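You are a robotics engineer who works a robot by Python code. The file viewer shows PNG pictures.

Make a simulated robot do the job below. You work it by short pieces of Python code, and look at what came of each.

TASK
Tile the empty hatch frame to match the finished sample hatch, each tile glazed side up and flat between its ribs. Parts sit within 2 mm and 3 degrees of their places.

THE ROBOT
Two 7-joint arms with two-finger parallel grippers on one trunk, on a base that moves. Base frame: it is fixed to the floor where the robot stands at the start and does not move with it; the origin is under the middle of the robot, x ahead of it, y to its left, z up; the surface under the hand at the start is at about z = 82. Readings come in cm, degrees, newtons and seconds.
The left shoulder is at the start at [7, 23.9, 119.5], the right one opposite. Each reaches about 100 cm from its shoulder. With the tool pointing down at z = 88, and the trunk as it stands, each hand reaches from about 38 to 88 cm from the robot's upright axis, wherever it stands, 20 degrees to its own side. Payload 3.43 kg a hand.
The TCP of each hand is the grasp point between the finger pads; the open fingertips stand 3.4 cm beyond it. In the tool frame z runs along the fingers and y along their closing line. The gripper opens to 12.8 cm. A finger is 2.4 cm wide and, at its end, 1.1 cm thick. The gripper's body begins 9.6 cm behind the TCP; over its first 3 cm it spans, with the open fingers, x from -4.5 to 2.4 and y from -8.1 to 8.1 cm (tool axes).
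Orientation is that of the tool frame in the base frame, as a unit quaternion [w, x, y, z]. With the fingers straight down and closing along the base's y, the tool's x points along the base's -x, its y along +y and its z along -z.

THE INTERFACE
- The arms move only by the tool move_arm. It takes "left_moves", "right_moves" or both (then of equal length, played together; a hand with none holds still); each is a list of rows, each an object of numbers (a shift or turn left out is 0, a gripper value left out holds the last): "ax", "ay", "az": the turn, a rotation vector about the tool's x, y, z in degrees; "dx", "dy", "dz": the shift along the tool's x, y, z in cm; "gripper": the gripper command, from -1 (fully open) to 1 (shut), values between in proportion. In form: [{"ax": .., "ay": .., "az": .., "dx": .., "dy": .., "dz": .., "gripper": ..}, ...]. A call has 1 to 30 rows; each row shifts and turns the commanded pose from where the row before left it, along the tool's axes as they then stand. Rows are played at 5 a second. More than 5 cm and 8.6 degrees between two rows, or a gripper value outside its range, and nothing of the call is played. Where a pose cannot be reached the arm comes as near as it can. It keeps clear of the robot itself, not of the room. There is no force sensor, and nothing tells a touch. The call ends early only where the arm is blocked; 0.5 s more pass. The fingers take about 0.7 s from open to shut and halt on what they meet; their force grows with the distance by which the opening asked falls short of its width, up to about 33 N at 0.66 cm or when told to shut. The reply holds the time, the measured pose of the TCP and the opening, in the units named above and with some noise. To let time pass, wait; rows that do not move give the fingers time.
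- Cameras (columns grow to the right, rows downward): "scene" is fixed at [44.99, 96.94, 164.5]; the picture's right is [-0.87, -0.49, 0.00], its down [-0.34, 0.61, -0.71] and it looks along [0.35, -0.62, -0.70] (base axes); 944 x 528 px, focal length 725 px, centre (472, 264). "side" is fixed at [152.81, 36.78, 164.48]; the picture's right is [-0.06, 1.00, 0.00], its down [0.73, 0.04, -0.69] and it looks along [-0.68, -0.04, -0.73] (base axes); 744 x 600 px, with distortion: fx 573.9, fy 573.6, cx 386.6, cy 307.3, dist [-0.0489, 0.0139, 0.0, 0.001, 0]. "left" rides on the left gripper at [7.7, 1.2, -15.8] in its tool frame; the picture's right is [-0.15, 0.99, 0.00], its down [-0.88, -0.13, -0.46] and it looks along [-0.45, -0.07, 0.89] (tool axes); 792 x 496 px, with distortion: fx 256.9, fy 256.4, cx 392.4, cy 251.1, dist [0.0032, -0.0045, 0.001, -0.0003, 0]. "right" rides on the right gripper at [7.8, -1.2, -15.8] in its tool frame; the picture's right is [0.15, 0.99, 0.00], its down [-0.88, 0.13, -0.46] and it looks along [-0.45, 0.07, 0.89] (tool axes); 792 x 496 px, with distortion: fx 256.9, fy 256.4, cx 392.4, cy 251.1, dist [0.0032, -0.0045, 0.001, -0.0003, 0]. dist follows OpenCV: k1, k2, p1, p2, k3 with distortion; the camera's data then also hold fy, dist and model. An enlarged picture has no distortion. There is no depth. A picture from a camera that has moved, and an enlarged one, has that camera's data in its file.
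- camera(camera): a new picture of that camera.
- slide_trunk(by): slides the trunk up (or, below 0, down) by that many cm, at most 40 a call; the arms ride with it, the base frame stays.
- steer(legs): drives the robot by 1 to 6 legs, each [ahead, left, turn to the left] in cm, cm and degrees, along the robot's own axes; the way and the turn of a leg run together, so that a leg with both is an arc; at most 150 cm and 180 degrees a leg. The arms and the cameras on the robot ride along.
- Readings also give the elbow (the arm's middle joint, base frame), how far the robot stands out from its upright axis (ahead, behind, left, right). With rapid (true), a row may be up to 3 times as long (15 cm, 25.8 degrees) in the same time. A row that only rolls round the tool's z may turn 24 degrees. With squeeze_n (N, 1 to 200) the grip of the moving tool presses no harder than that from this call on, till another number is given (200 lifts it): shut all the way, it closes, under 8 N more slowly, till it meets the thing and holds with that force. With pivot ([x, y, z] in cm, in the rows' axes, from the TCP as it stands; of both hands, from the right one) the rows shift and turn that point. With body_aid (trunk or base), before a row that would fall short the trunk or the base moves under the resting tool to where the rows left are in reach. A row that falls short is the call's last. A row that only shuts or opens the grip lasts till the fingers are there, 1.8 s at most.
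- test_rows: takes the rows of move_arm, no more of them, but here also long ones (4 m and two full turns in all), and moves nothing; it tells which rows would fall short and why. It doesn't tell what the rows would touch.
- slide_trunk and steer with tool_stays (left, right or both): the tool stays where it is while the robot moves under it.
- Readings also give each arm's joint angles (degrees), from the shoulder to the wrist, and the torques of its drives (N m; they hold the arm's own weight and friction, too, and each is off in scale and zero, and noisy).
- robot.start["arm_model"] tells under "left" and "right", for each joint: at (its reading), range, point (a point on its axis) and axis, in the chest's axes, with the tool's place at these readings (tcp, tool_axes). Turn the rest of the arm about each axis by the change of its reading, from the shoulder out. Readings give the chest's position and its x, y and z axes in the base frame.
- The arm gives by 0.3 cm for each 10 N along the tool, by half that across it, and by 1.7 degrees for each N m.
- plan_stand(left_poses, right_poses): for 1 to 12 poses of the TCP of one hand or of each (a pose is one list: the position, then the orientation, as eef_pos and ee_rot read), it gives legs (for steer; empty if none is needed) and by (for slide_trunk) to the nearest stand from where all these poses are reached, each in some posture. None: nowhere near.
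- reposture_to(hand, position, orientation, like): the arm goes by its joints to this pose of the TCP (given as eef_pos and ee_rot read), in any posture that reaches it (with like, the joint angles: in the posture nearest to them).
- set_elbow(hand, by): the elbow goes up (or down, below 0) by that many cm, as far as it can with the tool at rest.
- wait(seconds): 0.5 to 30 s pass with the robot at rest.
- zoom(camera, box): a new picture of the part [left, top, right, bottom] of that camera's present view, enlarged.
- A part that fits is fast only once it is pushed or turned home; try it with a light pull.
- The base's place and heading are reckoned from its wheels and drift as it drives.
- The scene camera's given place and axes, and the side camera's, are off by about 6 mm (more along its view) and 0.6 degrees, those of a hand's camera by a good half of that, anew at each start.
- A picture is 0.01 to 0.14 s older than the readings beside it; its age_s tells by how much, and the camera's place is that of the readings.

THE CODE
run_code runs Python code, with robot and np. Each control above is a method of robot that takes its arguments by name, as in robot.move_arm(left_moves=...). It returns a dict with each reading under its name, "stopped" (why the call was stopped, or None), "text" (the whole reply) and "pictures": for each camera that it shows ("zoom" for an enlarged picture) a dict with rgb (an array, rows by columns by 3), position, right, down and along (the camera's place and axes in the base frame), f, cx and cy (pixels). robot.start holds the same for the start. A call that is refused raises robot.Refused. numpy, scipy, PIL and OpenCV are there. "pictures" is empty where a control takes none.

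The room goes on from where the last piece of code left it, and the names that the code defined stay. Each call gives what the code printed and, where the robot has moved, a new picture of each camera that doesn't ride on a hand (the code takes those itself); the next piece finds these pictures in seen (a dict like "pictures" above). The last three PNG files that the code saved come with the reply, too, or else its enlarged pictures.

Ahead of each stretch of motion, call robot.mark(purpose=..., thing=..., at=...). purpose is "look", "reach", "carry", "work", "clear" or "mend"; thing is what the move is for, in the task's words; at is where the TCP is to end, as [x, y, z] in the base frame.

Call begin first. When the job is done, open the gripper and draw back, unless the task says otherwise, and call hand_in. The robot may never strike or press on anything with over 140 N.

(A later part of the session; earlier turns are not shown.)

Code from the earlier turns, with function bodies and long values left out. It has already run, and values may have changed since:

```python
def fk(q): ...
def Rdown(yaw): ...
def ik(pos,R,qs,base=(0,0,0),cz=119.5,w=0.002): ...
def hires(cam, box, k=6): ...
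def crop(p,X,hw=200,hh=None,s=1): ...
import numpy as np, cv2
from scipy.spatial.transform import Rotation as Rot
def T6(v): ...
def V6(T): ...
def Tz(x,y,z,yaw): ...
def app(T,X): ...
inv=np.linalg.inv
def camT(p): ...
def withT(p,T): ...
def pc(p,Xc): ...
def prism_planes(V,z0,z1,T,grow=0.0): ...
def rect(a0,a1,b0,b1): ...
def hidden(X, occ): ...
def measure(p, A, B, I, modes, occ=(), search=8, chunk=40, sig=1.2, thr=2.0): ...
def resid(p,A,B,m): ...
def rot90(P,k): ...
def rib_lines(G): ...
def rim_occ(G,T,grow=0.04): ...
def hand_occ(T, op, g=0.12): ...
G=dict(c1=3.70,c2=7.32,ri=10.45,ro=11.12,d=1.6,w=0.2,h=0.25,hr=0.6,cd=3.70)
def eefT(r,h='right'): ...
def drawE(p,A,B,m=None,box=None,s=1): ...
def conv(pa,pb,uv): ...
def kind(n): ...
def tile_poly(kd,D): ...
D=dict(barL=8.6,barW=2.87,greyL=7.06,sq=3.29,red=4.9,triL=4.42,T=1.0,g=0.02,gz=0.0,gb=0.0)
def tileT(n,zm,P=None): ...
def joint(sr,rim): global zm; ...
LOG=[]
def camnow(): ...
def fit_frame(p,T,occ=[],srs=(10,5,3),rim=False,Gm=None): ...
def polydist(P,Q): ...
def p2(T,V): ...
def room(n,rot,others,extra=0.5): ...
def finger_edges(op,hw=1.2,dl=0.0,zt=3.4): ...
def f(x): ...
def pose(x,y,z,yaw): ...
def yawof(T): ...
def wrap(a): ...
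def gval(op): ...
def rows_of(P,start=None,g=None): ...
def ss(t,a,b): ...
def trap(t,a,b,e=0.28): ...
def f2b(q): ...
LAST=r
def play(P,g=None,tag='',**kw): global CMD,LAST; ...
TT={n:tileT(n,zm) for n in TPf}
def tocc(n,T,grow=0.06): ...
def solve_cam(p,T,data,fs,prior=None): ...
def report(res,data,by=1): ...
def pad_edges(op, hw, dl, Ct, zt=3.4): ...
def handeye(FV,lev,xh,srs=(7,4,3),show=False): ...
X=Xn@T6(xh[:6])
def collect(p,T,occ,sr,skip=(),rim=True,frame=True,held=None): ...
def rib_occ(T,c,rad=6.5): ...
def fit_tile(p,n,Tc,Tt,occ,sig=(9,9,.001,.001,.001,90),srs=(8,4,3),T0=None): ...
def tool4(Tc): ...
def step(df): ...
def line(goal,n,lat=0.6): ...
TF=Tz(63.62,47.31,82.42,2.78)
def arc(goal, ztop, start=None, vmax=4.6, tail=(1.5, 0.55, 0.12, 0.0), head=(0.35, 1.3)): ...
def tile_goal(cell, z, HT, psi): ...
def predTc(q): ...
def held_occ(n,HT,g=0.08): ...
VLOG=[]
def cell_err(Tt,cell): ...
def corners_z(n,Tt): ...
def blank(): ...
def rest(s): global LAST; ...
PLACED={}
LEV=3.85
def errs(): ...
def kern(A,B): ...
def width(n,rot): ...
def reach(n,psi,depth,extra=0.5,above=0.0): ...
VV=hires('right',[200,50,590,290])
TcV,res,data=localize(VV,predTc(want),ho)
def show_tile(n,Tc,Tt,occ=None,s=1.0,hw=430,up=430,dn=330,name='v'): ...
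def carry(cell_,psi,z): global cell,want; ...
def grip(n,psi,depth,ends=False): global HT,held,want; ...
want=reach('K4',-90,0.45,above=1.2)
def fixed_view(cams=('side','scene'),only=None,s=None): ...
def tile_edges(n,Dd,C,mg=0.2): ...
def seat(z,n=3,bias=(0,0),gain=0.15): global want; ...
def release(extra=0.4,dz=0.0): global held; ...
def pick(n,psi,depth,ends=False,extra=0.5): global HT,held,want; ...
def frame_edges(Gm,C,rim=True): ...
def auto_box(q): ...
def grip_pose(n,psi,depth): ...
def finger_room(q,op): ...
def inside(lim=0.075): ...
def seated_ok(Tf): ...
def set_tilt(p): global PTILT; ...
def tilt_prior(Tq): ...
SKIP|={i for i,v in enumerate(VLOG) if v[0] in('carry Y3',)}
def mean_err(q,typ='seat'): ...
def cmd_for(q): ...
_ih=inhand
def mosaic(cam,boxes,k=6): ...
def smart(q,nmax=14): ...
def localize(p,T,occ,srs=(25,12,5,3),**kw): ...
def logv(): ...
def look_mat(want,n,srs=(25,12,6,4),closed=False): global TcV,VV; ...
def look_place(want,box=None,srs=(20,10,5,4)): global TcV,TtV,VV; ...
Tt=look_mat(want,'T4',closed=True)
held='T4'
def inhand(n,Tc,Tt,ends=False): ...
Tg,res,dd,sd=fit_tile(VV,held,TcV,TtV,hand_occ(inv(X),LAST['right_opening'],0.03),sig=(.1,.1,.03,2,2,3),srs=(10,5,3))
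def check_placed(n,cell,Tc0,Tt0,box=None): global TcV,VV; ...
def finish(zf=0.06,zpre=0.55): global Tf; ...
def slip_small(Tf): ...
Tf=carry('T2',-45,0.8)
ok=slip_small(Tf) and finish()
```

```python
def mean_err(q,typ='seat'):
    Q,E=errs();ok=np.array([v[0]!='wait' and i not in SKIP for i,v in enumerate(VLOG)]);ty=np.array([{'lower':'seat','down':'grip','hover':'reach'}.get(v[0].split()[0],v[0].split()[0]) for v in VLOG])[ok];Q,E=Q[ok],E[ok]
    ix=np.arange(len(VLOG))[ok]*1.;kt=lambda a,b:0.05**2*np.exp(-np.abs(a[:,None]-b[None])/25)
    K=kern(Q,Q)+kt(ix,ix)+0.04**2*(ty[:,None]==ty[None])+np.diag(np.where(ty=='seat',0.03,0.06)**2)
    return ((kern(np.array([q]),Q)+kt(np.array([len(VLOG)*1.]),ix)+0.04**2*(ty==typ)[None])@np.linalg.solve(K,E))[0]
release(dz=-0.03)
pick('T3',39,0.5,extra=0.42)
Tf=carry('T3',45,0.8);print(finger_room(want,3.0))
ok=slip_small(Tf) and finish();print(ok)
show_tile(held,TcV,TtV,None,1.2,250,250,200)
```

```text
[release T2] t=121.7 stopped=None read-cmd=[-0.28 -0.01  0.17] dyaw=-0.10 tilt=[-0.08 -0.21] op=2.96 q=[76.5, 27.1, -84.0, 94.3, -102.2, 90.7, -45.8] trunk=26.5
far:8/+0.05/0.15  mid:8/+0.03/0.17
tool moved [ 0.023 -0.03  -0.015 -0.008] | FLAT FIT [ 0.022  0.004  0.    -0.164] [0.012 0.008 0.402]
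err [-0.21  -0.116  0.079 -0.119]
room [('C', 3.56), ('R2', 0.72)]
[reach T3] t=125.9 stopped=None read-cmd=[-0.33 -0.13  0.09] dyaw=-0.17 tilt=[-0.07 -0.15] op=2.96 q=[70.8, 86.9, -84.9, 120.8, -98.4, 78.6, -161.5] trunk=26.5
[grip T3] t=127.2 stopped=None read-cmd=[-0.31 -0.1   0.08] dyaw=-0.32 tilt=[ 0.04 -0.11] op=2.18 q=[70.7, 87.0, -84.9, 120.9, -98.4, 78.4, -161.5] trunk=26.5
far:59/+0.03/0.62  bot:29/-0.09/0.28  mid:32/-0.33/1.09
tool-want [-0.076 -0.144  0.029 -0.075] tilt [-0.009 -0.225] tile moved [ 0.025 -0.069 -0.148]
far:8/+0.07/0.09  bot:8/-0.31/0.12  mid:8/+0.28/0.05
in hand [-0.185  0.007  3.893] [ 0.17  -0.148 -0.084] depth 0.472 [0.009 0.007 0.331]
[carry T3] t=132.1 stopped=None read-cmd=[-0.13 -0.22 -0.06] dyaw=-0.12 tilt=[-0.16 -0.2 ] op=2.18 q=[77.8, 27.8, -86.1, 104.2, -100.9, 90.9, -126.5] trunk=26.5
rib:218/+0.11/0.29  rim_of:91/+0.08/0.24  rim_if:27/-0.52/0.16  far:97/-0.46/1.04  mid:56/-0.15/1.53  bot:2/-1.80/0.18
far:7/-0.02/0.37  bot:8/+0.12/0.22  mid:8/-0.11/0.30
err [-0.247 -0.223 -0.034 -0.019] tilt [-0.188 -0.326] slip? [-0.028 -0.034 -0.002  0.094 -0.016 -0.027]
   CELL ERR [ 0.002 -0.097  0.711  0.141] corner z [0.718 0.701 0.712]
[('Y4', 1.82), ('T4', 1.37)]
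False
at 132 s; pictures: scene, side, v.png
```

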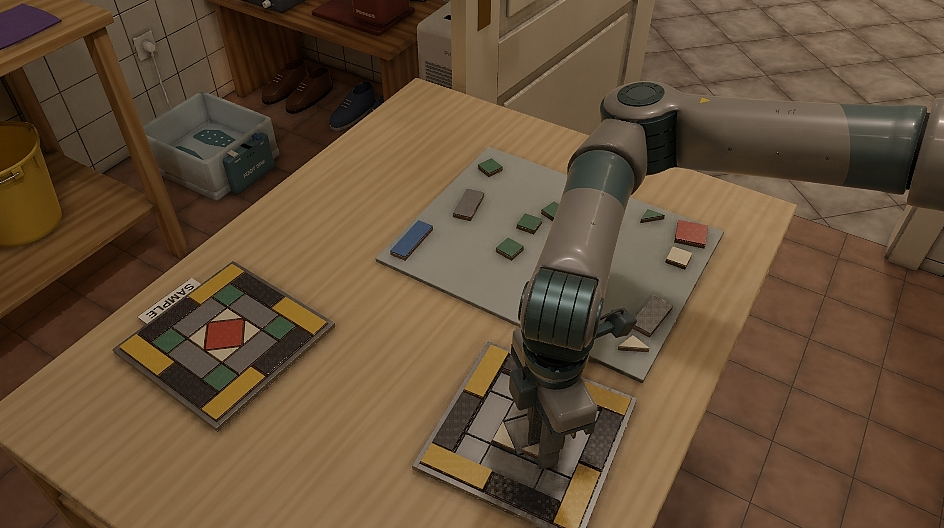

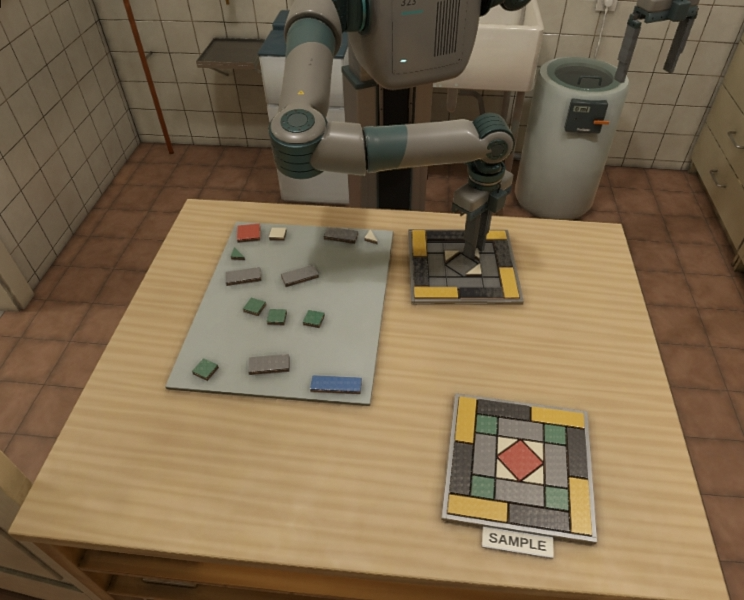

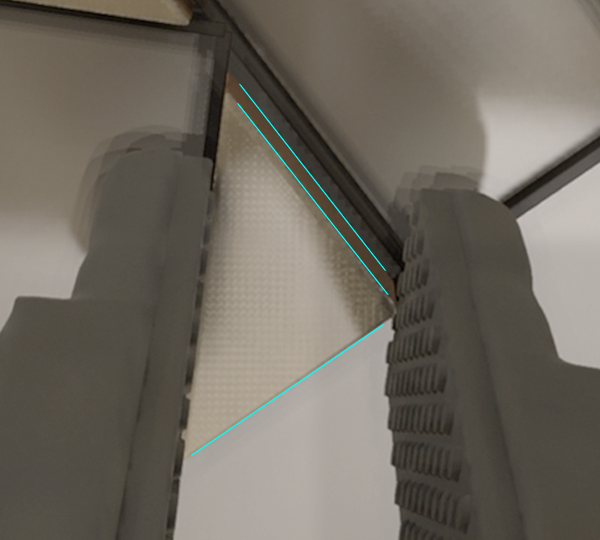

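```python
_te2=tile_edges
def tile_edges(n,Dd,C,mg=0.2):
    A,B,I,M,K=_te2(n,Dd,C,mg)
    if n[0]=='T': M=[(1.0,0.15,-1.0) if k[0]=='far' else m for m,k in zip(M,K)]
    return A,B,I,M,K
Tf,res,dd,sd=fit_tile(VV,held,TcV,TtV,hand_occ(inv(X),2.18,0.05),sig=(.05,.05,.02,.5,.5,.5),srs=(6,4,3));report(res,dd,0);print(V6(inv(TtV)@Tf))
ok=slip_small(Tf) and finish();print(ok)
show_tile(held,TcV,TtV,None,1.0,250,250,200)
```

```text
far:7/-0.08/0.71  bot:8/+0.17/0.16  mid:8/-0.14/0.36
[-0.005 -0.01  -0.     0.058 -0.005 -0.008]
step [-0.009  0.048 -0.218 -0.076]
[seat T3] t=132.7 stopped=None read-cmd=[-0.23 -0.23  0.01] dyaw=-0.05 tilt=[-0.16 -0.2 ] op=2.18 q=[77.6, 27.7, -86.2, 104.0, -101.1, 90.8, -126.5] trunk=26.5
rib:227/+0.13/0.36  rim_of:87/+0.11/0.28  rim_if:28/-0.29/0.18  far:96/-0.66/0.89  mid:58/-0.04/1.28  bot:2/-1.81/0.15
far:7/-0.10/0.71  bot:7/+0.14/0.27  mid:8/-0.21/0.41
err [-0.271 -0.218  0.013  0.07 ] tilt [-0.161 -0.286] slip? [-0.007 -0.011 -0.001  0.055 -0.002  0.044]
   CELL ERR [-0.029 -0.043  0.539  0.154] corner z [0.544 0.531 0.541]
   over 0.03140183069475942
step [ 0.017  0.028 -0.486 -0.095]
[seat T3] t=133.5 stopped=None read-cmd=[ 0.03 -0.14  0.07] dyaw=-0.31 tilt=[-0.27 -0.24] op=2.18 q=[77.3, 27.5, -86.4, 103.4, -101.4, 90.5, -126.4] trunk=26.5
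rib:224/+0.11/0.42  rim_of:93/+0.12/0.32  rim_if:24/-0.38/0.21  far:96/-0.74/0.90  bot:6/-1.08/0.29  mid:61/-0.35/1.39
far:7/-0.04/0.77  bot:5/-0.13/0.06  mid:8/+0.13/0.32
err [-0.163 -0.137  0.008 -0.349] tilt [-0.225 -0.364] slip? [-0.005 -0.015 -0.001 -0.049 -0.117  0.015]
   CELL ERR [ 0.099  0.064  0.048 -0.361] corner z [0.057 0.036 0.05 ]
   over outline 0.069, top corner 0.057, slip 0.005
True
at 133 s; pictures: scene, side, v.png
```

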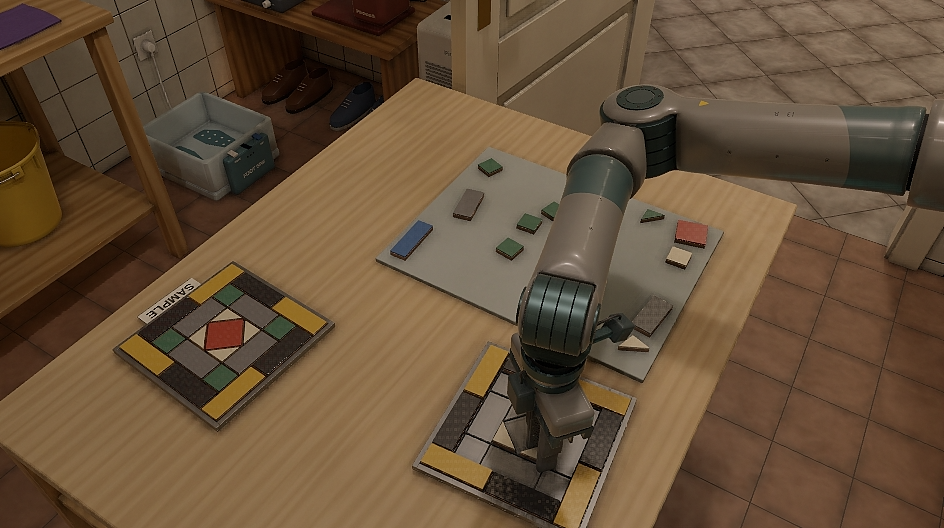

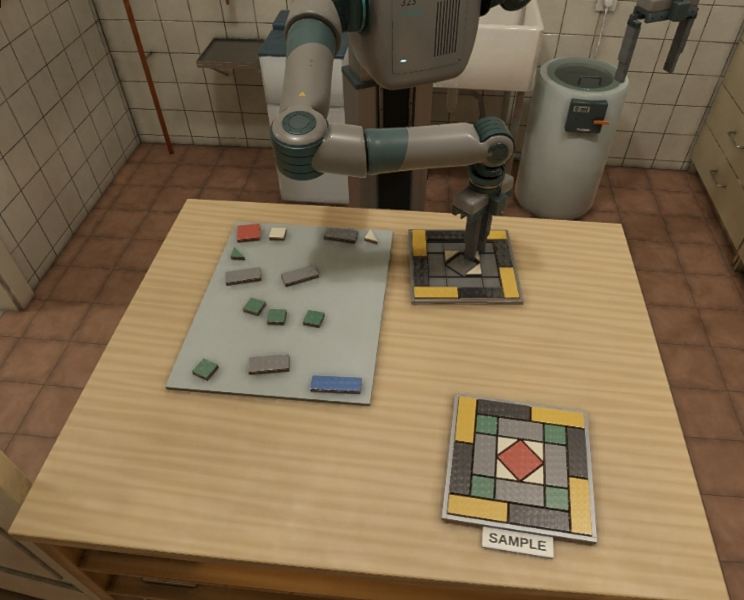

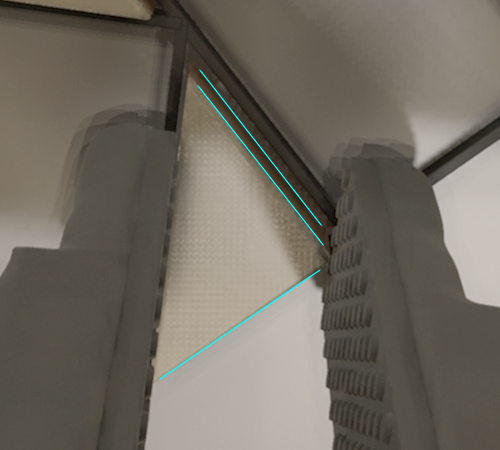

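```python
release(dz=0.0)
pick('R1',-12,0.48,ends=True,extra=0.38)
Tf=carry('R3',0,0.8);print(finger_room(want,7.9))
ok=slip_small(Tf) and finish();print(ok)
show_tile(held,TcV,TtV,None,0.8,400,250,250)
```

```text
[release T3] t=134.0 stopped=None read-cmd=[-0.26 -0.08 -0.18] dyaw=-0.31 tilt=[ 0.2  -0.16] op=2.95 q=[77.2, 27.4, -86.5, 103.8, -101.9, 90.4, -126.0] trunk=26.5
far:8/+0.06/0.24  bot:4/+3.20/0.19  mid:8/-0.23/0.48
tool moved [-0.059  0.072 -0.099 -0.006] | FLAT FIT [ 0.114  0.063  0.    -0.222] [0.012 0.008 0.405]
err [-0.194 -0.056 -0.091 -0.356]
room [('T1', 0.26), ('C', 7.11)]
[reach R1] t=138.3 stopped=None read-cmd=[-0.33 -0.12 -0.05] dyaw=-0.18 tilt=[-0.25 -0.21] op=7.76 q=[68.3, 68.9, -82.3, 135.8, -104.3, 86.9, -78.6] trunk=26.5
[grip R1] t=139.3 stopped=None read-cmd=[-0.47 -0.27  0.13] dyaw=-0.07 tilt=[0. 0.] op=7.04 q=[68.3, 69.1, -82.3, 136.2, -104.7, 86.8, -78.4] trunk=26.5
rib:90/+0.27/1.15  rim_of:15/+0.58/0.59  rim_on:44/-0.05/1.30  bot:13/+0.93/0.98  far:77/+0.35/1.45  mid:62/-1.08/2.40
tool-want [-0.049 -0.127  0.05   0.044] tilt [ 0.1   -0.077] tile moved [ 0.137  0.056 -0.126]
bot:20/-0.14/0.10  mid:21/+0.19/0.39  far:14/+1.00/0.50
in hand [-0.07   0.001  3.935] [ -0.047   0.132 -90.171] depth 0.430
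[carry R1] t=143.1 stopped=None read-cmd=[-0.38 -0.14 -0.03] dyaw=-0.34 tilt=[ 0.01 -0.34] op=7.04 q=[75.0, 30.6, -84.3, 111.5, -102.7, 93.0, -77.2] trunk=26.5
rib:10/+0.51/0.42  rim_of:24/+0.07/0.14  rim_on:43/-0.06/0.33  far:92/-1.63/2.09  mid:50/-0.31/2.07  bot:36/+0.31/0.71
bot:20/+0.04/0.15  mid:17/+0.16/0.23  far:19/+0.29/0.22
err [-0.357 -0.162 -0.053 -0.444] tilt [-0.211 -0.424] slip? [0.    0.008 0.009 0.452 0.025 0.004]
   CELL ERR [-0.125 -0.022  0.715 -0.192] corner z [0.702 0.747 0.729 0.683]
[('Y4', 0.64), ('K3', 0.71)]
step [ 0.036  0.011 -0.227  0.025]
[seat R1] t=143.8 stopped=None read-cmd=[-0.2  -0.13  0.05] dyaw=-0.36 tilt=[-0.11 -0.35] op=7.04 q=[74.9, 30.6, -84.3, 111.2, -102.8, 92.9, -77.5] trunk=26.5
rib:11/+0.76/0.96  rim_of:24/+0.04/0.14  rim_on:44/-0.07/0.26  far:92/-1.57/1.92  mid:64/-0.44/0.88  bot:36/+0.42/0.67
bot:20/+0.11/0.20  mid:21/+0.22/0.20  far:19/+0.42/0.27
err [-0.275 -0.176 -0.021 -0.459] tilt [-0.267 -0.436] slip? [-0.     0.005  0.01   0.456  0.    -0.01 ]
   CELL ERR [-0.006 -0.028  0.519 -0.181] corner z [0.506 0.554 0.532 0.485]
   over 0.03274680212907644
step [-0.004  0.015 -0.475  0.096]
[seat R1] t=144.6 stopped=None read-cmd=[-0.2  -0.1   0.08] dyaw=-0.46 tilt=[-0.11 -0.35] op=7.04 q=[74.6, 30.5, -84.6, 111.1, -103.2, 92.6, -77.5] trunk=26.5
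rib:8/+0.81/0.77  rim_of:24/+0.06/0.22  rim_on:45/-0.08/0.29  far:96/-1.89/2.25  mid:70/-0.37/1.98  bot:30/+0.54/0.63
mid:15/+0.31/0.14  far:18/+0.29/0.08
err [-0.298 -0.144  0.049 -0.571] tilt [-0.177 -0.451] slip? [ 0.     0.011  0.008  0.501  0.    -0.06 ]
   CELL ERR [-0.032  0.02   0.114 -0.198] corner z [0.098 0.147 0.13  0.081]
   over outline 0.044, top corner 0.147, slip 0.023
True
at 145 s; pictures: scene, side, v.png
```

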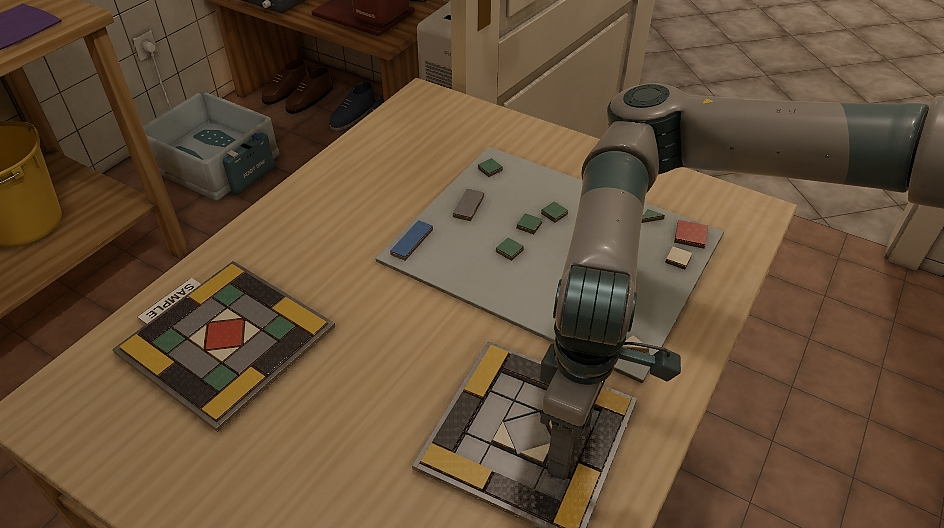

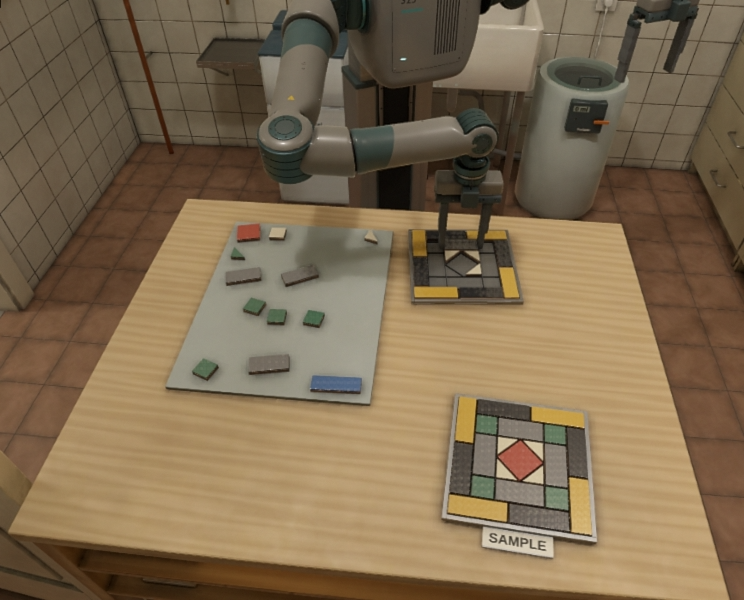

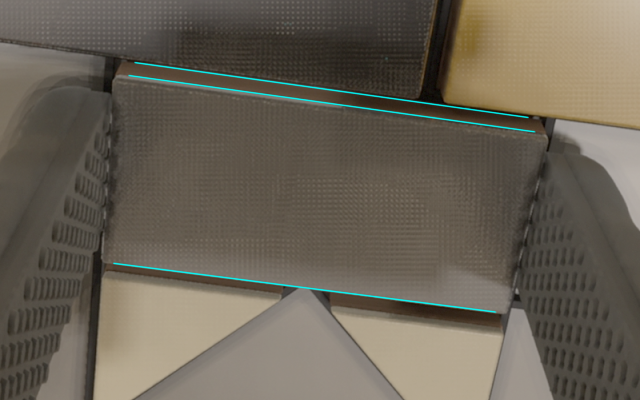

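```python
release(extra=0.35,dz=-0.04)
pick('T1',21,0.5,extra=0.45)
Tf=carry('T1',45,0.8);print(finger_room(want,3.0))
ok=slip_small(Tf) and finish();print(ok)
show_tile(held,TcV,TtV,None,1.0,250,250,200)
```

```text
[release R1] t=145.2 stopped=None read-cmd=[-0.19 -0.08  0.12] dyaw=-0.12 tilt=[-0.22 -0.35] op=7.71 q=[74.5, 30.5, -84.6, 111.0, -103.3, 92.6, -78.1] trunk=26.5
mid:2/+0.41/0.44  far:19/+0.08/0.07
tool moved [ 0.017 -0.016 -0.102  0.504] | FLAT FIT [-0.031  0.02   0.    -0.029] [0.05  0.005 0.146]
err [-0.288 -0.163 -0.014 -0.067]
room [('R3', 15.09), ('R3', 11.21)]
[reach T1] t=148.5 stopped=None read-cmd=[-0.29  0.09  0.19] dyaw=-0.28 tilt=[0.11 0.02] op=3.04 q=[72.3, 58.8, -85.0, 132.1, -103.7, 88.5, -105.8] trunk=26.5
[grip T1] t=149.5 stopped=None read-cmd=[-0.28  0.04  0.17] dyaw=-0.28 tilt=[-0.11 -0.02] op=2.19 q=[72.3, 58.8, -85.0, 132.0, -103.6, 88.5, -105.8] trunk=26.5
rim_on:27/+0.29/1.35  bot:23/-0.10/0.40  far:37/-0.15/0.77  mid:39/-0.29/0.91
tool-want [ 0.057  0.134 -0.047 -0.173] tilt [-0.213 -0.268] tile moved [-0.064 -0.085 -0.407]
far:11/+0.11/0.17  bot:7/+0.48/0.06  mid:8/-0.26/0.07
in hand [ 0.018 -0.007  3.818] [ -0.464  -0.27  179.773] depth 0.546 [0.01  0.007 0.307]
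[carry T1] t=152.6 stopped=None read-cmd=[-0.37 -0.33  0.13] dyaw=-0.31 tilt=[-0.12 -0.3 ] op=2.19 q=[77.7, 34.5, -85.5, 101.0, -100.4, 89.7, -136.2] trunk=26.5
rib:133/+0.05/0.41  rim_of:76/+0.08/0.12  rim_if:21/-1.09/0.10  far:157/-0.46/1.80  bot:6/-0.56/0.03  mid:63/+0.43/1.34
far:11/-0.03/0.31  bot:8/+0.28/0.28  mid:8/-0.30/0.18
err [-0.335 -0.179  0.007 -0.391] tilt [-0.096 -0.395] slip? [ 0.008 -0.006 -0.     0.121 -0.045  0.025]
   CELL ERR [-0.109 -0.01   0.83  -0.187] corner z [0.827 0.831 0.831]
[('T4', 1.59), ('Y2', 2.02)]
step [ 0.033  0.008 -0.268  0.03 ]
[seat T1] t=153.4 stopped=None read-cmd=[-0.21 -0.21  0.09] dyaw=-0.34 tilt=[-0.22 -0.35] op=2.19 q=[77.6, 34.5, -85.6, 100.6, -100.5, 89.5, -136.5] trunk=26.5
rib:137/+0.07/0.43  rim_of:81/+0.03/0.17  rim_if:22/-1.06/0.12  far:157/-0.53/1.62  bot:17/+1.66/0.10  mid:66/+0.47/1.40
far:10/+0.07/0.24  bot:8/+0.25/0.12  mid:8/-0.24/0.16
err [-0.216 -0.23   0.018 -0.425] tilt [-0.118 -0.414] slip? [ 0.011 -0.009 -0.     0.112 -0.033 -0.034]
   CELL ERR [ 0.044 -0.054  0.572 -0.191] corner z [0.568 0.574 0.573]
   over 0.05614730888849184
step [-0.036  0.033 -0.504  0.104]
[seat T1] t=154.2 stopped=None read-cmd=[-0.33 -0.14  0.02] dyaw=-0.55 tilt=[-0.22 -0.35] op=2.19 q=[77.1, 34.4, -85.8, 100.6, -101.0, 89.1, -136.4] trunk=26.5
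rib:139/+0.06/0.49  rim_of:79/+0.09/0.25  rim_if:20/-1.11/0.11  far:159/-0.57/1.75  bot:17/+1.67/0.16  mid:66/+0.41/1.61
far:11/+0.09/0.18  mid:8/+0.05/0.32
err [-0.326 -0.221 -0.041 -0.523] tilt [-0.116 -0.422] slip? [-0.013 -0.008  0.002  0.021 -0.023  0.006]
   CELL ERR [-0.101 -0.01   0.01  -0.185] corner z [0.005 0.012 0.01 ]
   over outline 0.071, top corner 0.012, slip 0.002
True
at 154 s; pictures: scene, side, v.png
```

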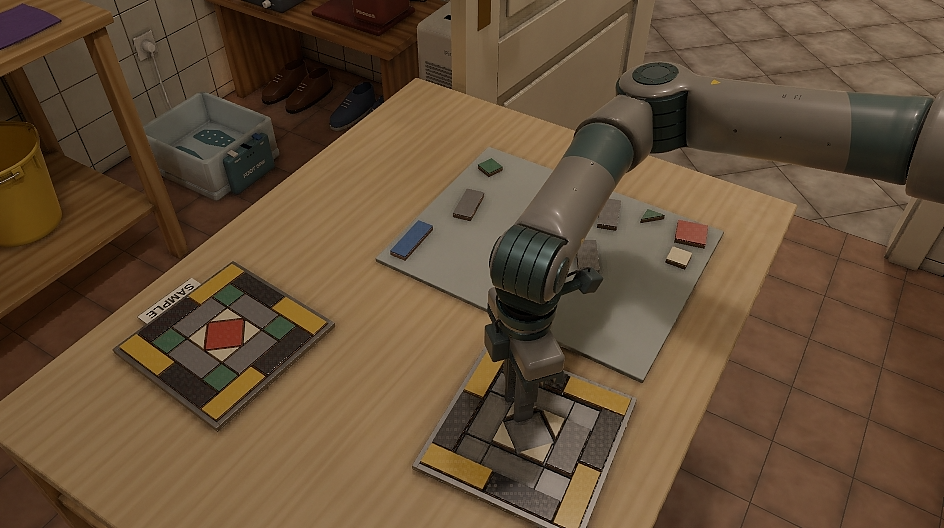

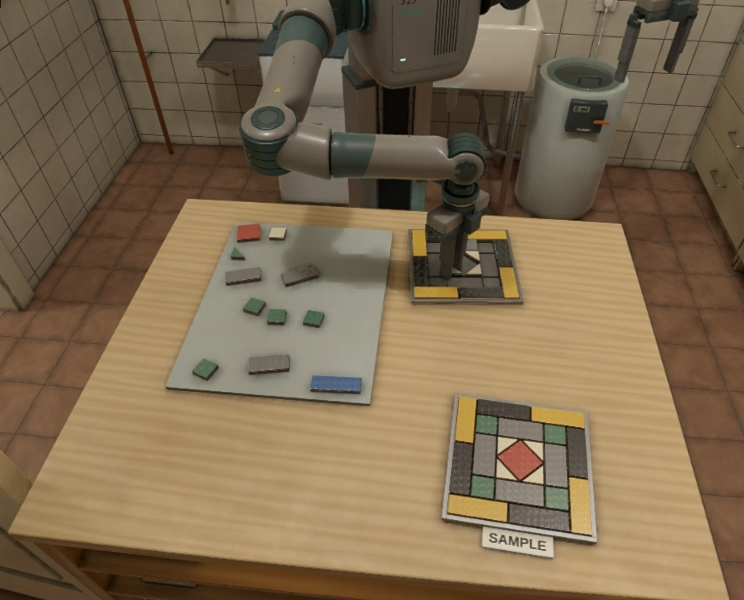

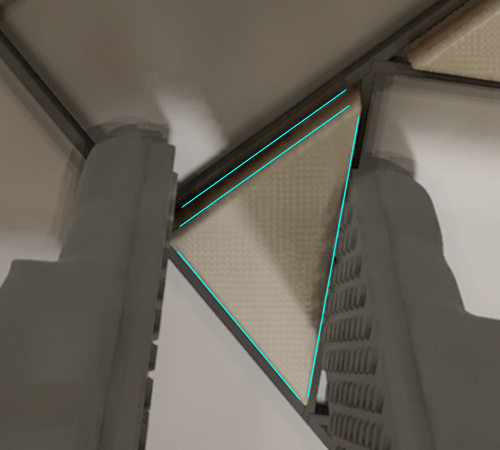

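```python
Rbase=Rot.from_euler('z',25.7,degrees=True).as_matrix();Rfb=TF[:3,:3].T@Rbase
def jac(q):
    q=np.array(q,float);p0,R0,_=fk(q);p0=p0+R0[:,2]*LEV;J=np.zeros((6,7))
    for j in range(7):
        d=q.copy();d[j]+=0.01;p,R,_=fk(d);J[:3,j]=Rfb@(p+R[:,2]*LEV-p0)/0.01;J[3:,j]=Rfb@np.degrees(Rot.from_matrix(R@R0.T).as_rotvec())/0.01
    return J
def dq_of(J,d4):
    return np.linalg.pinv(J)@np.r_[TF[:3,:3].T@d4[:3],0,0,d4[3]]
# pair every logged call with its camera measurement
CALLS=[];vi=0
for i in range(1,len(LOG)):
    tag,rd,c=LOG[i];c0=LOG[i-1][2] if i>1 else np.array([60.33,60.12,106.58,25.7]);v=None
    if vi<len(VLOG) and VLOG[vi][0]==tag and np.allclose(VLOG[vi][1],c): v=vi;vi+=1
    CALLS.append(dict(tag=tag,d=c-c0,q=np.array(rd['right_joint angles']),v=v,J=jac(rd['right_joint angles']),c=c))
print(vi,len(VLOG))
for k,c in enumerate(CALLS):
    if c['tag'].split()[0] in('seat','trim','lower','release') :
        print('%-11s'%c['tag'],'cmd',dq_of(c['J'],c['d']).round(2),'extra',(c['q']-CALLS[k-1]['q']-dq_of(c['J'],c['d'])).round(1))
blank()
```

```text
65 65
lower K1    cmd [-0.31 -0.08 -0.13 -0.18 -0.25 -0.31  0.08] extra [ 0.  -0.   0.   0.1  0.   0.  -0.2]
trim K1     cmd [-0.02 -0.09 -0.01 -0.04 -0.03 -0.01  0.2 ] extra [ 0.  -0.  -0.1  0.   0.   0.   0.4]
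trim K1     cmd [ 0.02 -0.04 -0.01 -0.15  0.02 -0.02 -0.34] extra [-0.   0.1  0.2 -0.2  0.3 -0.2 -0.7]
seat K1     cmd [-0.3  -0.05 -0.13 -0.16 -0.24 -0.32 -0.08] extra [ 0.1 -0.2  0.  -0.1  0.   0.2  0.2]
release K1  cmd [0. 0. 0. 0. 0. 0. 0.] extra [ 0.   0.1 -0.1  0.1  0.   0.1  0.1]
seat K2     cmd [-0.66 -0.08 -0.31 -0.3  -0.68 -0.63 -0.07] extra [-0.1  0.1  0.   0.1 -0.   0.   0.1]
release K2  cmd [0. 0. 0. 0. 0. 0. 0.] extra [ 0.1 -0.1  0.1 -0.2  0.   0.1  0.4]
seat K4     cmd [-0.49 -0.03 -0.32 -0.28 -0.51 -0.49 -0.36] extra [ 0.1  0.  -0.1  0.5 -0.4 -0.   0.1]
release K4  cmd [-0.03 -0.   -0.02 -0.01 -0.03 -0.03 -0.01] extra [ 0.   0.   0.  -0.2  0.1 -0.1 -0.2]
seat K3     cmd [-0.68  0.01 -0.46 -0.32 -0.91 -0.53 -0.31] extra [-0.   0.1  0.1  0.   0.   0.   0. ]
release K3  cmd [-0.03 -0.   -0.02 -0.01 -0.03 -0.02 -0.01] extra [-0.1  0.   0.  -0.1  0.   0.  -0.1]
seat Y1     cmd [-0.67 -0.07 -0.4  -0.3  -0.86 -0.52 -0.17] extra [ 0.1 -0.1  0.1  0.   0.1  0.1  0.2]
release Y1  cmd [-0.02 -0.   -0.01 -0.01 -0.02 -0.01 -0.  ] extra [ 0.  -0.1 -0.1  0.1 -0.1  0.1  0.1]
seat Y3     cmd [-0.08  0.08 -0.03  0.01 -0.06 -0.08 -0.01] extra [-0.   0.1  0.  -0.   0.1 -0.  -0.2]
seat Y3     cmd [-0.47 -0.09 -0.22 -0.22 -0.37 -0.47 -0.08] extra [ 0.1  0.1  0.   0.2 -0.   0.1  0.1]
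release Y3  cmd [-0.01 -0.   -0.01 -0.01 -0.01 -0.01 -0.  ] extra [-0.1 -0.1  0.  -0.2  0.   0.   0.4]
seat Y2     cmd [-0.57 -0.07 -0.24 -0.34 -0.49 -0.63 -0.19] extra [-0.   0.1  0.  -0.1  0.1 -0.1 -0.1]
release Y2  cmd [-0.02 -0.   -0.01 -0.01 -0.01 -0.02 -0.  ] extra [ 0.   0.   0.   0.  -0.1  0.  -0.1]
seat Y4     cmd [-0.61  0.   -0.42 -0.32 -0.77 -0.53 -0.16] extra [ 0.1  0.1  0.1 -0.1  0.1  0.  -0.2]
release Y4  cmd [-0.05  0.   -0.03 -0.02 -0.06 -0.04 -0.02] extra [-0.1 -0.2 -0.1 -0.2  0.1  0.   0. ]
seat T4     cmd [-0.2   0.01 -0.11 -0.08 -0.23 -0.18 -0.07] extra [-0.   0.1  0.  -0.   0.  -0.  -0. ]
seat T4     cmd [-0.37  0.03 -0.22 -0.16 -0.44 -0.35 -0.23] extra [-0.   0.1  0.   0.1 -0.1 -0.1  0. ]
release T4  cmd [-0.02 -0.   -0.01 -0.01 -0.02 -0.01 -0.  ] extra [ 0.   0.   0.  -0.1  0.1  0.1  0. ]
seat T2     cmd [-0.19  0.   -0.1  -0.08 -0.18 -0.19 -0.06] extra [ 0.1 -0.   0.1 -0.   0.1 -0.  -0. ]
seat T2     cmd [-0.38 -0.01 -0.2  -0.17 -0.37 -0.38 -0.12] extra [-0.   0.  -0.   0.1 -0.   0.1  0. ]
release T2  cmd [-0.02 -0.   -0.01 -0.01 -0.02 -0.02 -0.01] extra [ 0.   0.  -0.1 -0.1  0.   0.  -0.1]
seat T3     cmd [-0.17 -0.08 -0.1  -0.12 -0.19 -0.14  0.05] extra [-0.  -0.  -0.  -0.1 -0.   0.  -0. ]
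seat T3     cmd [-0.37 -0.06 -0.21 -0.23 -0.42 -0.33 -0.03] extra [ 0.1 -0.1  0.  -0.4  0.1  0.   0.1]
release T3  cmd [0. 0. 0. 0. 0. 0. 0.] extra [-0.1 -0.1 -0.1  0.4 -0.5 -0.1  0.4]
seat R1     cmd [-0.17 -0.01 -0.11 -0.15 -0.22 -0.16 -0.14] extra [ 0.1  0.   0.1 -0.2  0.1  0.1 -0.2]
seat R1     cmd [-0.37 -0.04 -0.25 -0.19 -0.46 -0.33 -0.2 ] extra [ 0.1 -0.1 -0.1  0.1  0.1  0.   0.2]
release R1  cmd [-0.03 -0.   -0.02 -0.01 -0.04 -0.03 -0.01] extra [-0.1  0.   0.  -0.1 -0.1  0.  -0.6]
seat T1     cmd [-0.2  -0.04 -0.1  -0.16 -0.2  -0.21 -0.13] extra [ 0.1  0.   0.  -0.2  0.1  0.  -0.2]
seat T1     cmd [-0.39 -0.09 -0.21 -0.16 -0.4  -0.37 -0.13] extra [-0.1 -0.   0.   0.2 -0.1 -0.   0.2]
at 154 s; pictures: zz_none.png
```

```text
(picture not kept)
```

```python
def finish(zf=0.06,zpre=0.55):
    global Tf
    if inside()>0.075:
        Tf=seat(zpre,n=2,gain=0.0);print('   over',inside())
        if inside()>0.1: return False
    Tf=seat(zf,gain=0.0);return seated_ok(Tf)
release(dz=0.0)
pick('R3',23,0.48,ends=True)
Tf=carry('R1',0,0.8);print(finger_room(want,7.9))
ok=slip_small(Tf) and finish();print(ok)
show_tile(held,TcV,TtV,None,0.7,400,250,250)
```

```text
[release T1] t=155.0 stopped=None read-cmd=[-0.3  -0.07  0.01] dyaw=-0.04 tilt=[-0.17 -0.45] op=2.95 q=[77.1, 34.3, -85.9, 100.4, -101.0, 89.1, -136.9] trunk=26.5
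far:19/+0.10/0.12  mid:8/+0.27/0.50
tool moved [ 0.037  0.036 -0.075  0.494] | FLAT FIT [-0.1    0.013  0.     0.004] [0.009 0.005 0.24 ]
err [-0.29  -0.192 -0.117 -0.029]
room [('G3', 10.17), ('R2', 2.5)]
[reach R3] t=158.9 stopped=None read-cmd=[-0.38 -0.05  0.18] dyaw=-0.35 tilt=[-0.11 -0.03] op=8.06 q=[73.2, 73.4, -84.2, 113.2, -98.4, 82.4, -140.6] trunk=26.5
[grip R3] t=159.8 stopped=None read-cmd=[-0.38 -0.08  0.19] dyaw=-0.35 tilt=[-0.36  0.03] op=7.04 q=[73.3, 73.4, -84.1, 113.1, -98.3, 82.4, -140.8] trunk=26.5
rib:40/+0.16/0.16  rim_of:10/+0.07/0.13  rim_on:19/-0.32/0.48  mid:86/+0.09/1.58  far:92/+0.25/2.41  bot:20/+0.16/0.26
tool-want [-0.015  0.105  0.158  0.006] tilt [-0.232  0.01 ] tile moved [0.108 0.005 0.037]
far:17/+0.23/0.33  bot:20/+0.21/0.17  mid:20/-0.15/0.09
in hand [ 0.019 -0.001  4.043] [-0.244 -0.084 90.031] depth 0.322
[carry R3] t=163.9 stopped=None read-cmd=[-0.04 -0.17  0.04] dyaw=-0.18 tilt=[0. 0.] op=7.04 q=[77.7, 30.6, -84.1, 92.8, -100.7, 90.0, -95.6] trunk=26.5
rib:218/-0.10/0.32  rim_of:71/+0.12/0.19  far:135/-0.04/1.27  mid:115/-1.01/1.69  bot:21/+2.67/2.39
far:19/+0.48/0.64  bot:20/+0.25/0.19  mid:20/-0.03/0.11
err [-0.203 -0.217  0.06  -0.173] tilt [-0.013 -0.114] slip? [-0.     0.007  0.007 -0.035 -0.055 -0.08 ]
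   CELL ERR [ 0.063 -0.062  0.856  0.124] corner z [0.875 0.849 0.837 0.864]
[('T2', 0.76), ('Y2', 0.78)]
step [-0.022  0.015 -0.757 -0.039]
[seat R3] t=164.8 stopped=None read-cmd=[-0.31 -0.2   0.06] dyaw=-0.14 tilt=[0. 0.] op=7.04 q=[77.1, 30.5, -84.4, 92.8, -101.3, 89.4, -95.6] trunk=26.5
rib:227/-0.05/0.39  rim_of:64/+0.21/0.16  far:145/-0.15/1.47  mid:122/-0.95/1.60  bot:16/+3.08/1.64
far:19/+0.03/0.26  mid:10/+0.02/0.26
err [-0.313 -0.229 -0.031 -0.132] tilt [-0.032 -0.112] slip? [ 0.     0.001  0.001 -0.069  0.112  0.077]
   CELL ERR [-0.068 -0.058  0.008  0.125] corner z [ 0.026  0.    -0.01   0.016]
   over outline 0.076, top corner 0.026, slip 0.010
True
at 165 s; pictures: scene, side, v.png
```

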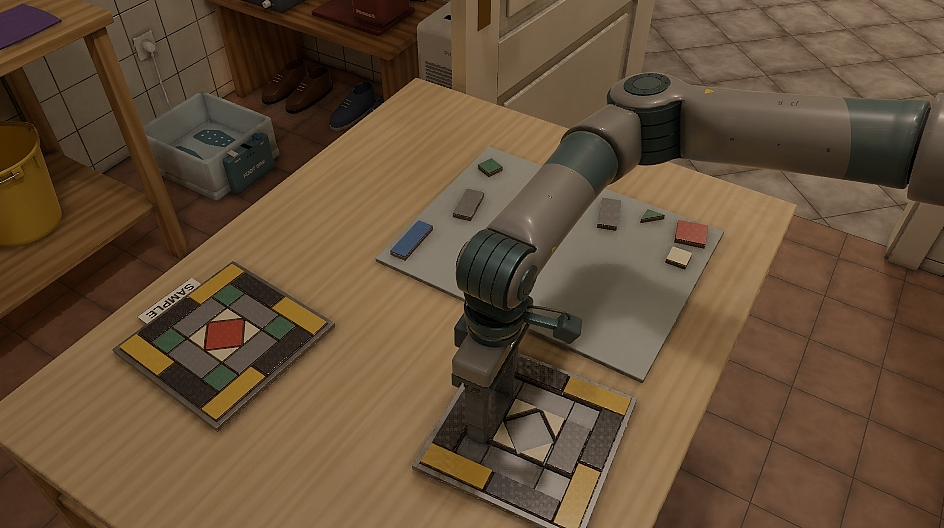

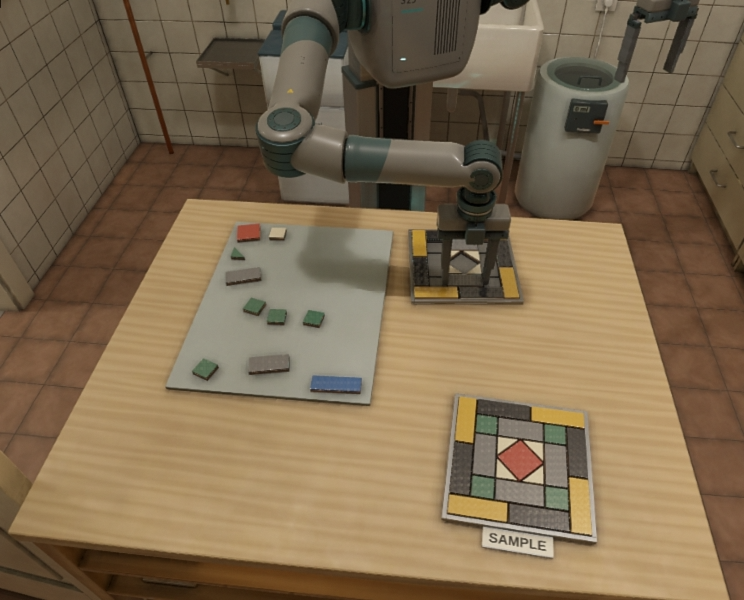

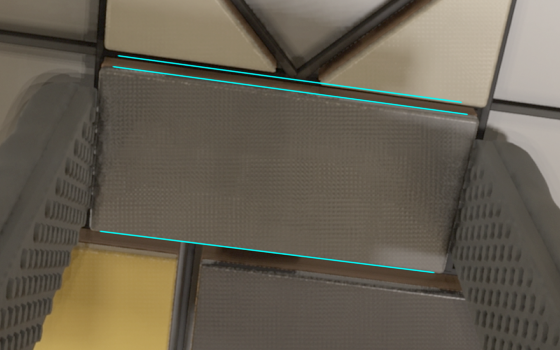

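```python
release(extra=0.35,dz=0.02)
pick('R2',12,0.48,ends=True)
Tf=carry('R0',-90,0.8);print(finger_room(want,7.9))
ok=slip_small(Tf) and finish();print(ok)
show_tile(held,TcV,TtV,None,0.7,400,250,250)
```

```text
[release R3] t=165.4 stopped=None read-cmd=[-0.24 -0.18 -0.01] dyaw=-0.14 tilt=[ 0.   -0.11] op=7.74 q=[77.1, 30.4, -84.4, 92.4, -101.2, 89.4, -95.8] trunk=26.5
far:19/+0.02/0.25  mid:9/+0.11/0.49
tool moved [ 0.112  0.027  0.007 -0.006] | FLAT FIT [-0.065 -0.058  0.     0.268] [0.05  0.005 0.14 ]
err [-0.203 -0.207 -0.043 -0.138]
room [('X', 4.08), ('X', 5.12)]
[reach R2] t=169.6 stopped=None read-cmd=[-0.4  -0.46  0.14] dyaw=-0.23 tilt=[0. 0.] op=7.94 q=[67.9, 85.2, -80.5, 108.4, -95.9, 78.6, -145.9] trunk=26.5
[grip R2] t=171.3 stopped=None read-cmd=[-0.46 -0.3   0.27] dyaw=-0.34 tilt=[-0.11 -0.02] op=7.05 q=[67.8, 85.1, -80.5, 108.6, -95.9, 78.7, -145.7] trunk=26.5
rib:12/+0.30/0.25  rim_on:21/-0.21/0.09  far:71/-0.08/0.62  bot:22/-0.35/0.45  mid:41/+0.05/0.69
tool-want [-0.048 -0.078  0.029  0.015] tilt [-0.162 -0.081] tile moved [-0.069  0.054 -0.021]
far:18/-0.16/0.35  bot:20/+0.23/0.14  mid:21/-0.33/0.17
in hand [-0.021  0.001  3.914] [-0.103 -0.172 89.964] depth 0.451
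[carry R2] t=176.7 stopped=None read-cmd=[-0.47 -0.02  0.1 ] dyaw=-0.37 tilt=[-0.24 -0.25] op=7.05 q=[74.7, 38.2, -82.3, 108.5, -101.9, 92.1, 2.2] trunk=26.5
rib:190/+0.07/0.28  rim_of:79/+0.12/0.20  far:177/-0.07/1.82  mid:121/+0.32/1.13  bot:26/+1.47/0.18
far:19/-0.15/0.27  bot:20/-0.05/0.16  mid:21/-0.12/0.28
err [-0.33  -0.104  0.016 -0.319] tilt [-0.246 -0.152] slip? [-0.    -0.003 -0.003  0.099  0.104 -0.097]
   CELL ERR [-0.057  0.1    0.778 -0.085] corner z [0.8   0.775 0.757 0.781]
[('R3', 0.69), ('R1', 0.77)]
step [ 0.011 -0.028 -0.25   0.014]
[seat R2] t=177.3 stopped=None read-cmd=[-0.21 -0.04  0.17] dyaw=-0.31 tilt=[-0.24 -0.25] op=7.05 q=[74.5, 38.4, -82.3, 108.5, -102.1, 91.9, 1.9] trunk=26.5
rib:202/+0.08/0.31  rim_of:78/+0.17/0.21  far:179/-0.16/1.74  mid:134/+0.51/0.99  bot:27/+1.46/0.16
far:19/-0.25/0.25  bot:20/+0.01/0.14  mid:21/-0.14/0.18
err [-0.264 -0.226  0.087 -0.318] tilt [-0.23  -0.144] slip? [-0.    -0.002 -0.004  0.158  0.078 -0.109]
   CELL ERR [ 0.019 -0.05   0.599 -0.07 ] corner z [0.62  0.597 0.579 0.602]
   over 0.05475906793399865
step [-0.015  0.028 -0.52   0.041]
[seat R2] t=178.1 stopped=None read-cmd=[-0.24 -0.24  0.22] dyaw=-0.43 tilt=[-0.24 -0.25] op=7.05 q=[74.1, 38.3, -82.5, 108.3, -102.5, 91.6, 1.8] trunk=26.5
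rib:202/+0.11/0.30  rim_of:73/+0.15/0.15  far:183/+0.38/2.27  mid:150/+0.54/1.12  bot:33/+0.72/1.27
far:19/-0.58/0.53  bot:16/-0.24/0.13  mid:21/-0.16/0.12
err [-0.222 -0.255  0.108 -0.379] tilt [-0.225 -0.14 ] slip? [-0.    -0.003 -0.009  0.309  0.1   -0.108]
   CELL ERR [ 0.047 -0.05   0.101 -0.09 ] corner z [0.121 0.099 0.081 0.103]
   over outline 0.055, top corner 0.121, slip 0.024
True
at 178 s; pictures: scene, side, v.png
```

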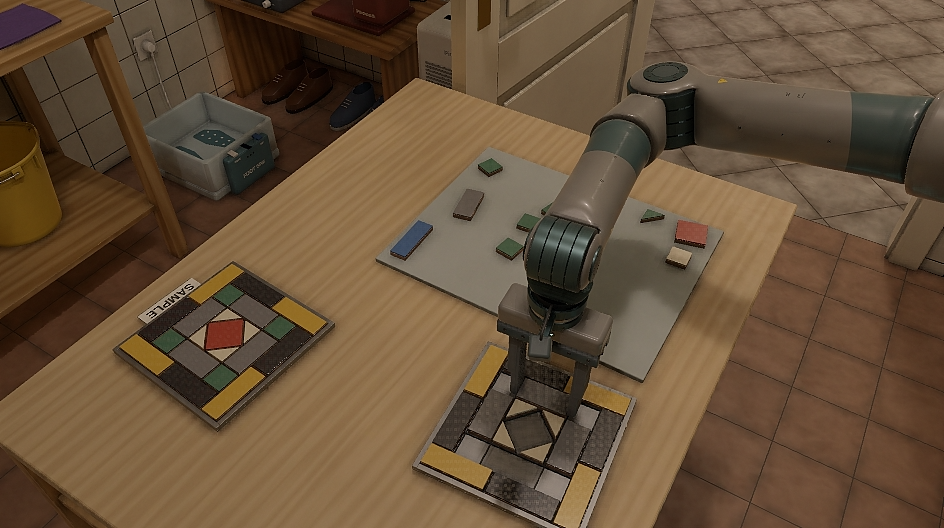

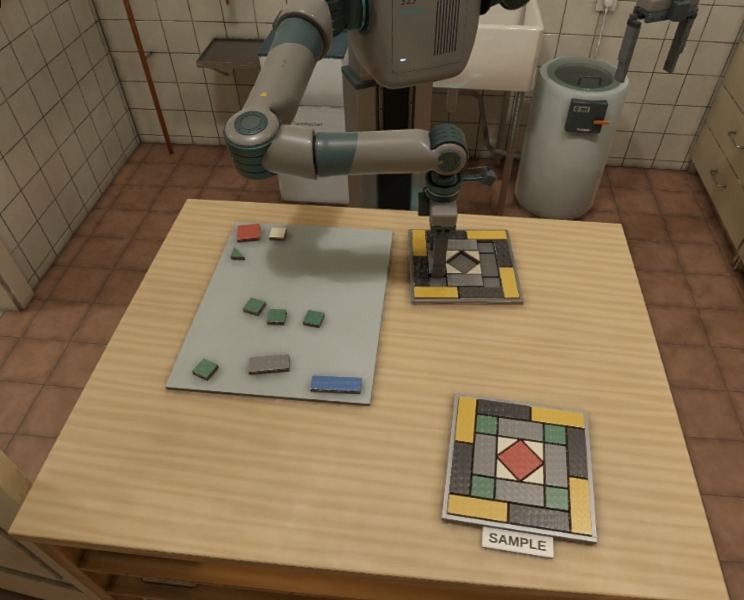

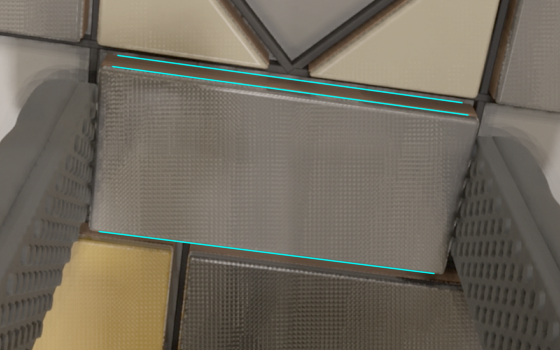

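```python
release(extra=0.35,dz=-0.03)
pick('R4',6,0.48,ends=True)
Tf=carry('R2',-90,0.8);print(finger_room(want,7.9))
ok=slip_small(Tf) and finish();print(ok)
show_tile(held,TcV,TtV,None,0.7,400,250,250)
```

```text
[release R2] t=178.6 stopped=None read-cmd=[-0.38 -0.17  0.04] dyaw=-0.43 tilt=[-0.24 -0.25] op=7.71 q=[74.0, 38.3, -82.6, 108.4, -102.6, 91.6, 2.0] trunk=26.5
far:19/-0.71/0.54  bot:15/-0.03/0.13  mid:21/-0.34/0.10
tool moved [-0.11   0.006 -0.087 -0.009] | FLAT FIT [ 0.047 -0.06  -0.    -0.187] [0.05  0.003 0.099]
err [-0.332 -0.252  0.051 -0.388]
room [('B', 2.77), ('G4', 3.75)]
[reach R4] t=183.6 stopped=None read-cmd=[-0.2  -0.41  0.04] dyaw=-0.21 tilt=[-0.21 -0.25] op=7.93 q=[78.1, 51.7, -81.6, 55.3, -95.6, 85.1, -160.5] trunk=26.5
[grip R4] t=184.9 stopped=None read-cmd=[-0.26 -0.16  0.01] dyaw=-0.33 tilt=[ 0.01 -0.11] op=7.06 q=[78.0, 52.0, -81.5, 55.9, -95.6, 84.8, -160.1] trunk=26.5
far:38/-0.28/0.19  bot:30/-0.08/0.17  mid:29/-0.60/0.34
tool-want [ 0.012 -0.018 -0.031 -0.044] tilt [-0.116 -0.207] tile moved [-0.03   0.025 -0.046]
far:17/+0.52/0.10  bot:20/+0.44/0.29  mid:21/-0.07/0.06
in hand [0.026 0.002 3.854] [ 0.042 -0.26  89.998] depth 0.511
[carry R4] t=190.1 stopped=None read-cmd=[-0.29 -0.04  0.07] dyaw=0.03 tilt=[ 0.   -0.16] op=7.06 q=[75.7, 23.7, -82.5, 95.6, -103.1, 92.8, 3.3] trunk=26.5
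rib:16/-0.08/0.12  rim_of:28/-0.02/0.21  rim_on:43/+0.01/0.08  bot:15/+1.58/0.69  far:82/+0.26/1.58  mid:48/+0.77/2.22
far:19/+0.01/0.24  bot:20/+0.10/0.12  mid:16/-0.22/0.21
err [-0.321 -0.096  0.047 -0.047] tilt [-0.088 -0.189] slip? [ 0.     0.002  0.001  0.213  0.019 -0.061]
   CELL ERR [-0.079  0.105  0.757  0.219] corner z [0.76  0.773 0.754 0.742]
[('Y3', 0.71), ('T3', 0.67)]
step [ 0.013 -0.022 -0.245 -0.065]
[seat R4] t=190.9 stopped=None read-cmd=[-0.32 -0.16  0.  ] dyaw=0.10 tilt=[ 0.   -0.16] op=7.06 q=[75.5, 23.8, -82.6, 95.6, -103.3, 92.7, 3.2] trunk=26.5
rib:16/-0.10/0.26  rim_of:28/-0.02/0.18  rim_on:44/-0.01/0.09  bot:13/+1.39/0.53  far:84/+0.17/1.44  mid:49/+0.85/2.13
far:19/+0.08/0.31  bot:20/+0.11/0.18  mid:21/-0.08/0.37
err [-0.293 -0.177  0.071  0.022] tilt [-0.086 -0.175] slip? [ 0.     0.003  0.002  0.149  0.012 -0.057]
   CELL ERR [-0.039  0.002  0.536  0.223] corner z [0.539 0.552 0.534 0.521]
   over 0.04518029270893553
step [ 0.02  -0.002 -0.482 -0.125]
[seat R4] t=191.8 stopped=None read-cmd=[-0.36 -0.28  0.03] dyaw=-0.26 tilt=[-0.08 -0.24] op=7.06 q=[75.1, 23.7, -82.8, 95.3, -103.6, 92.4, 3.4] trunk=26.5
rib:15/-0.12/0.25  rim_of:28/-0.04/0.14  rim_on:45/+0.01/0.08  bot:16/+1.82/0.69  far:86/+0.25/1.77  mid:62/+0.86/1.61
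far:19/-0.05/0.14  bot:1/-0.33/0.00  mid:21/-0.00/0.15
err [-0.297 -0.194  0.015 -0.363] tilt [-0.162 -0.26 ] slip? [-0.    -0.004 -0.     0.021  0.084 -0.02 ]
   CELL ERR [-0.023 -0.018 -0.002 -0.287] corner z [ 0.007  0.011 -0.012 -0.015]
   over outline 0.036, top corner 0.011, slip 0.006
True
at 192 s; pictures: scene, side, v.png
```

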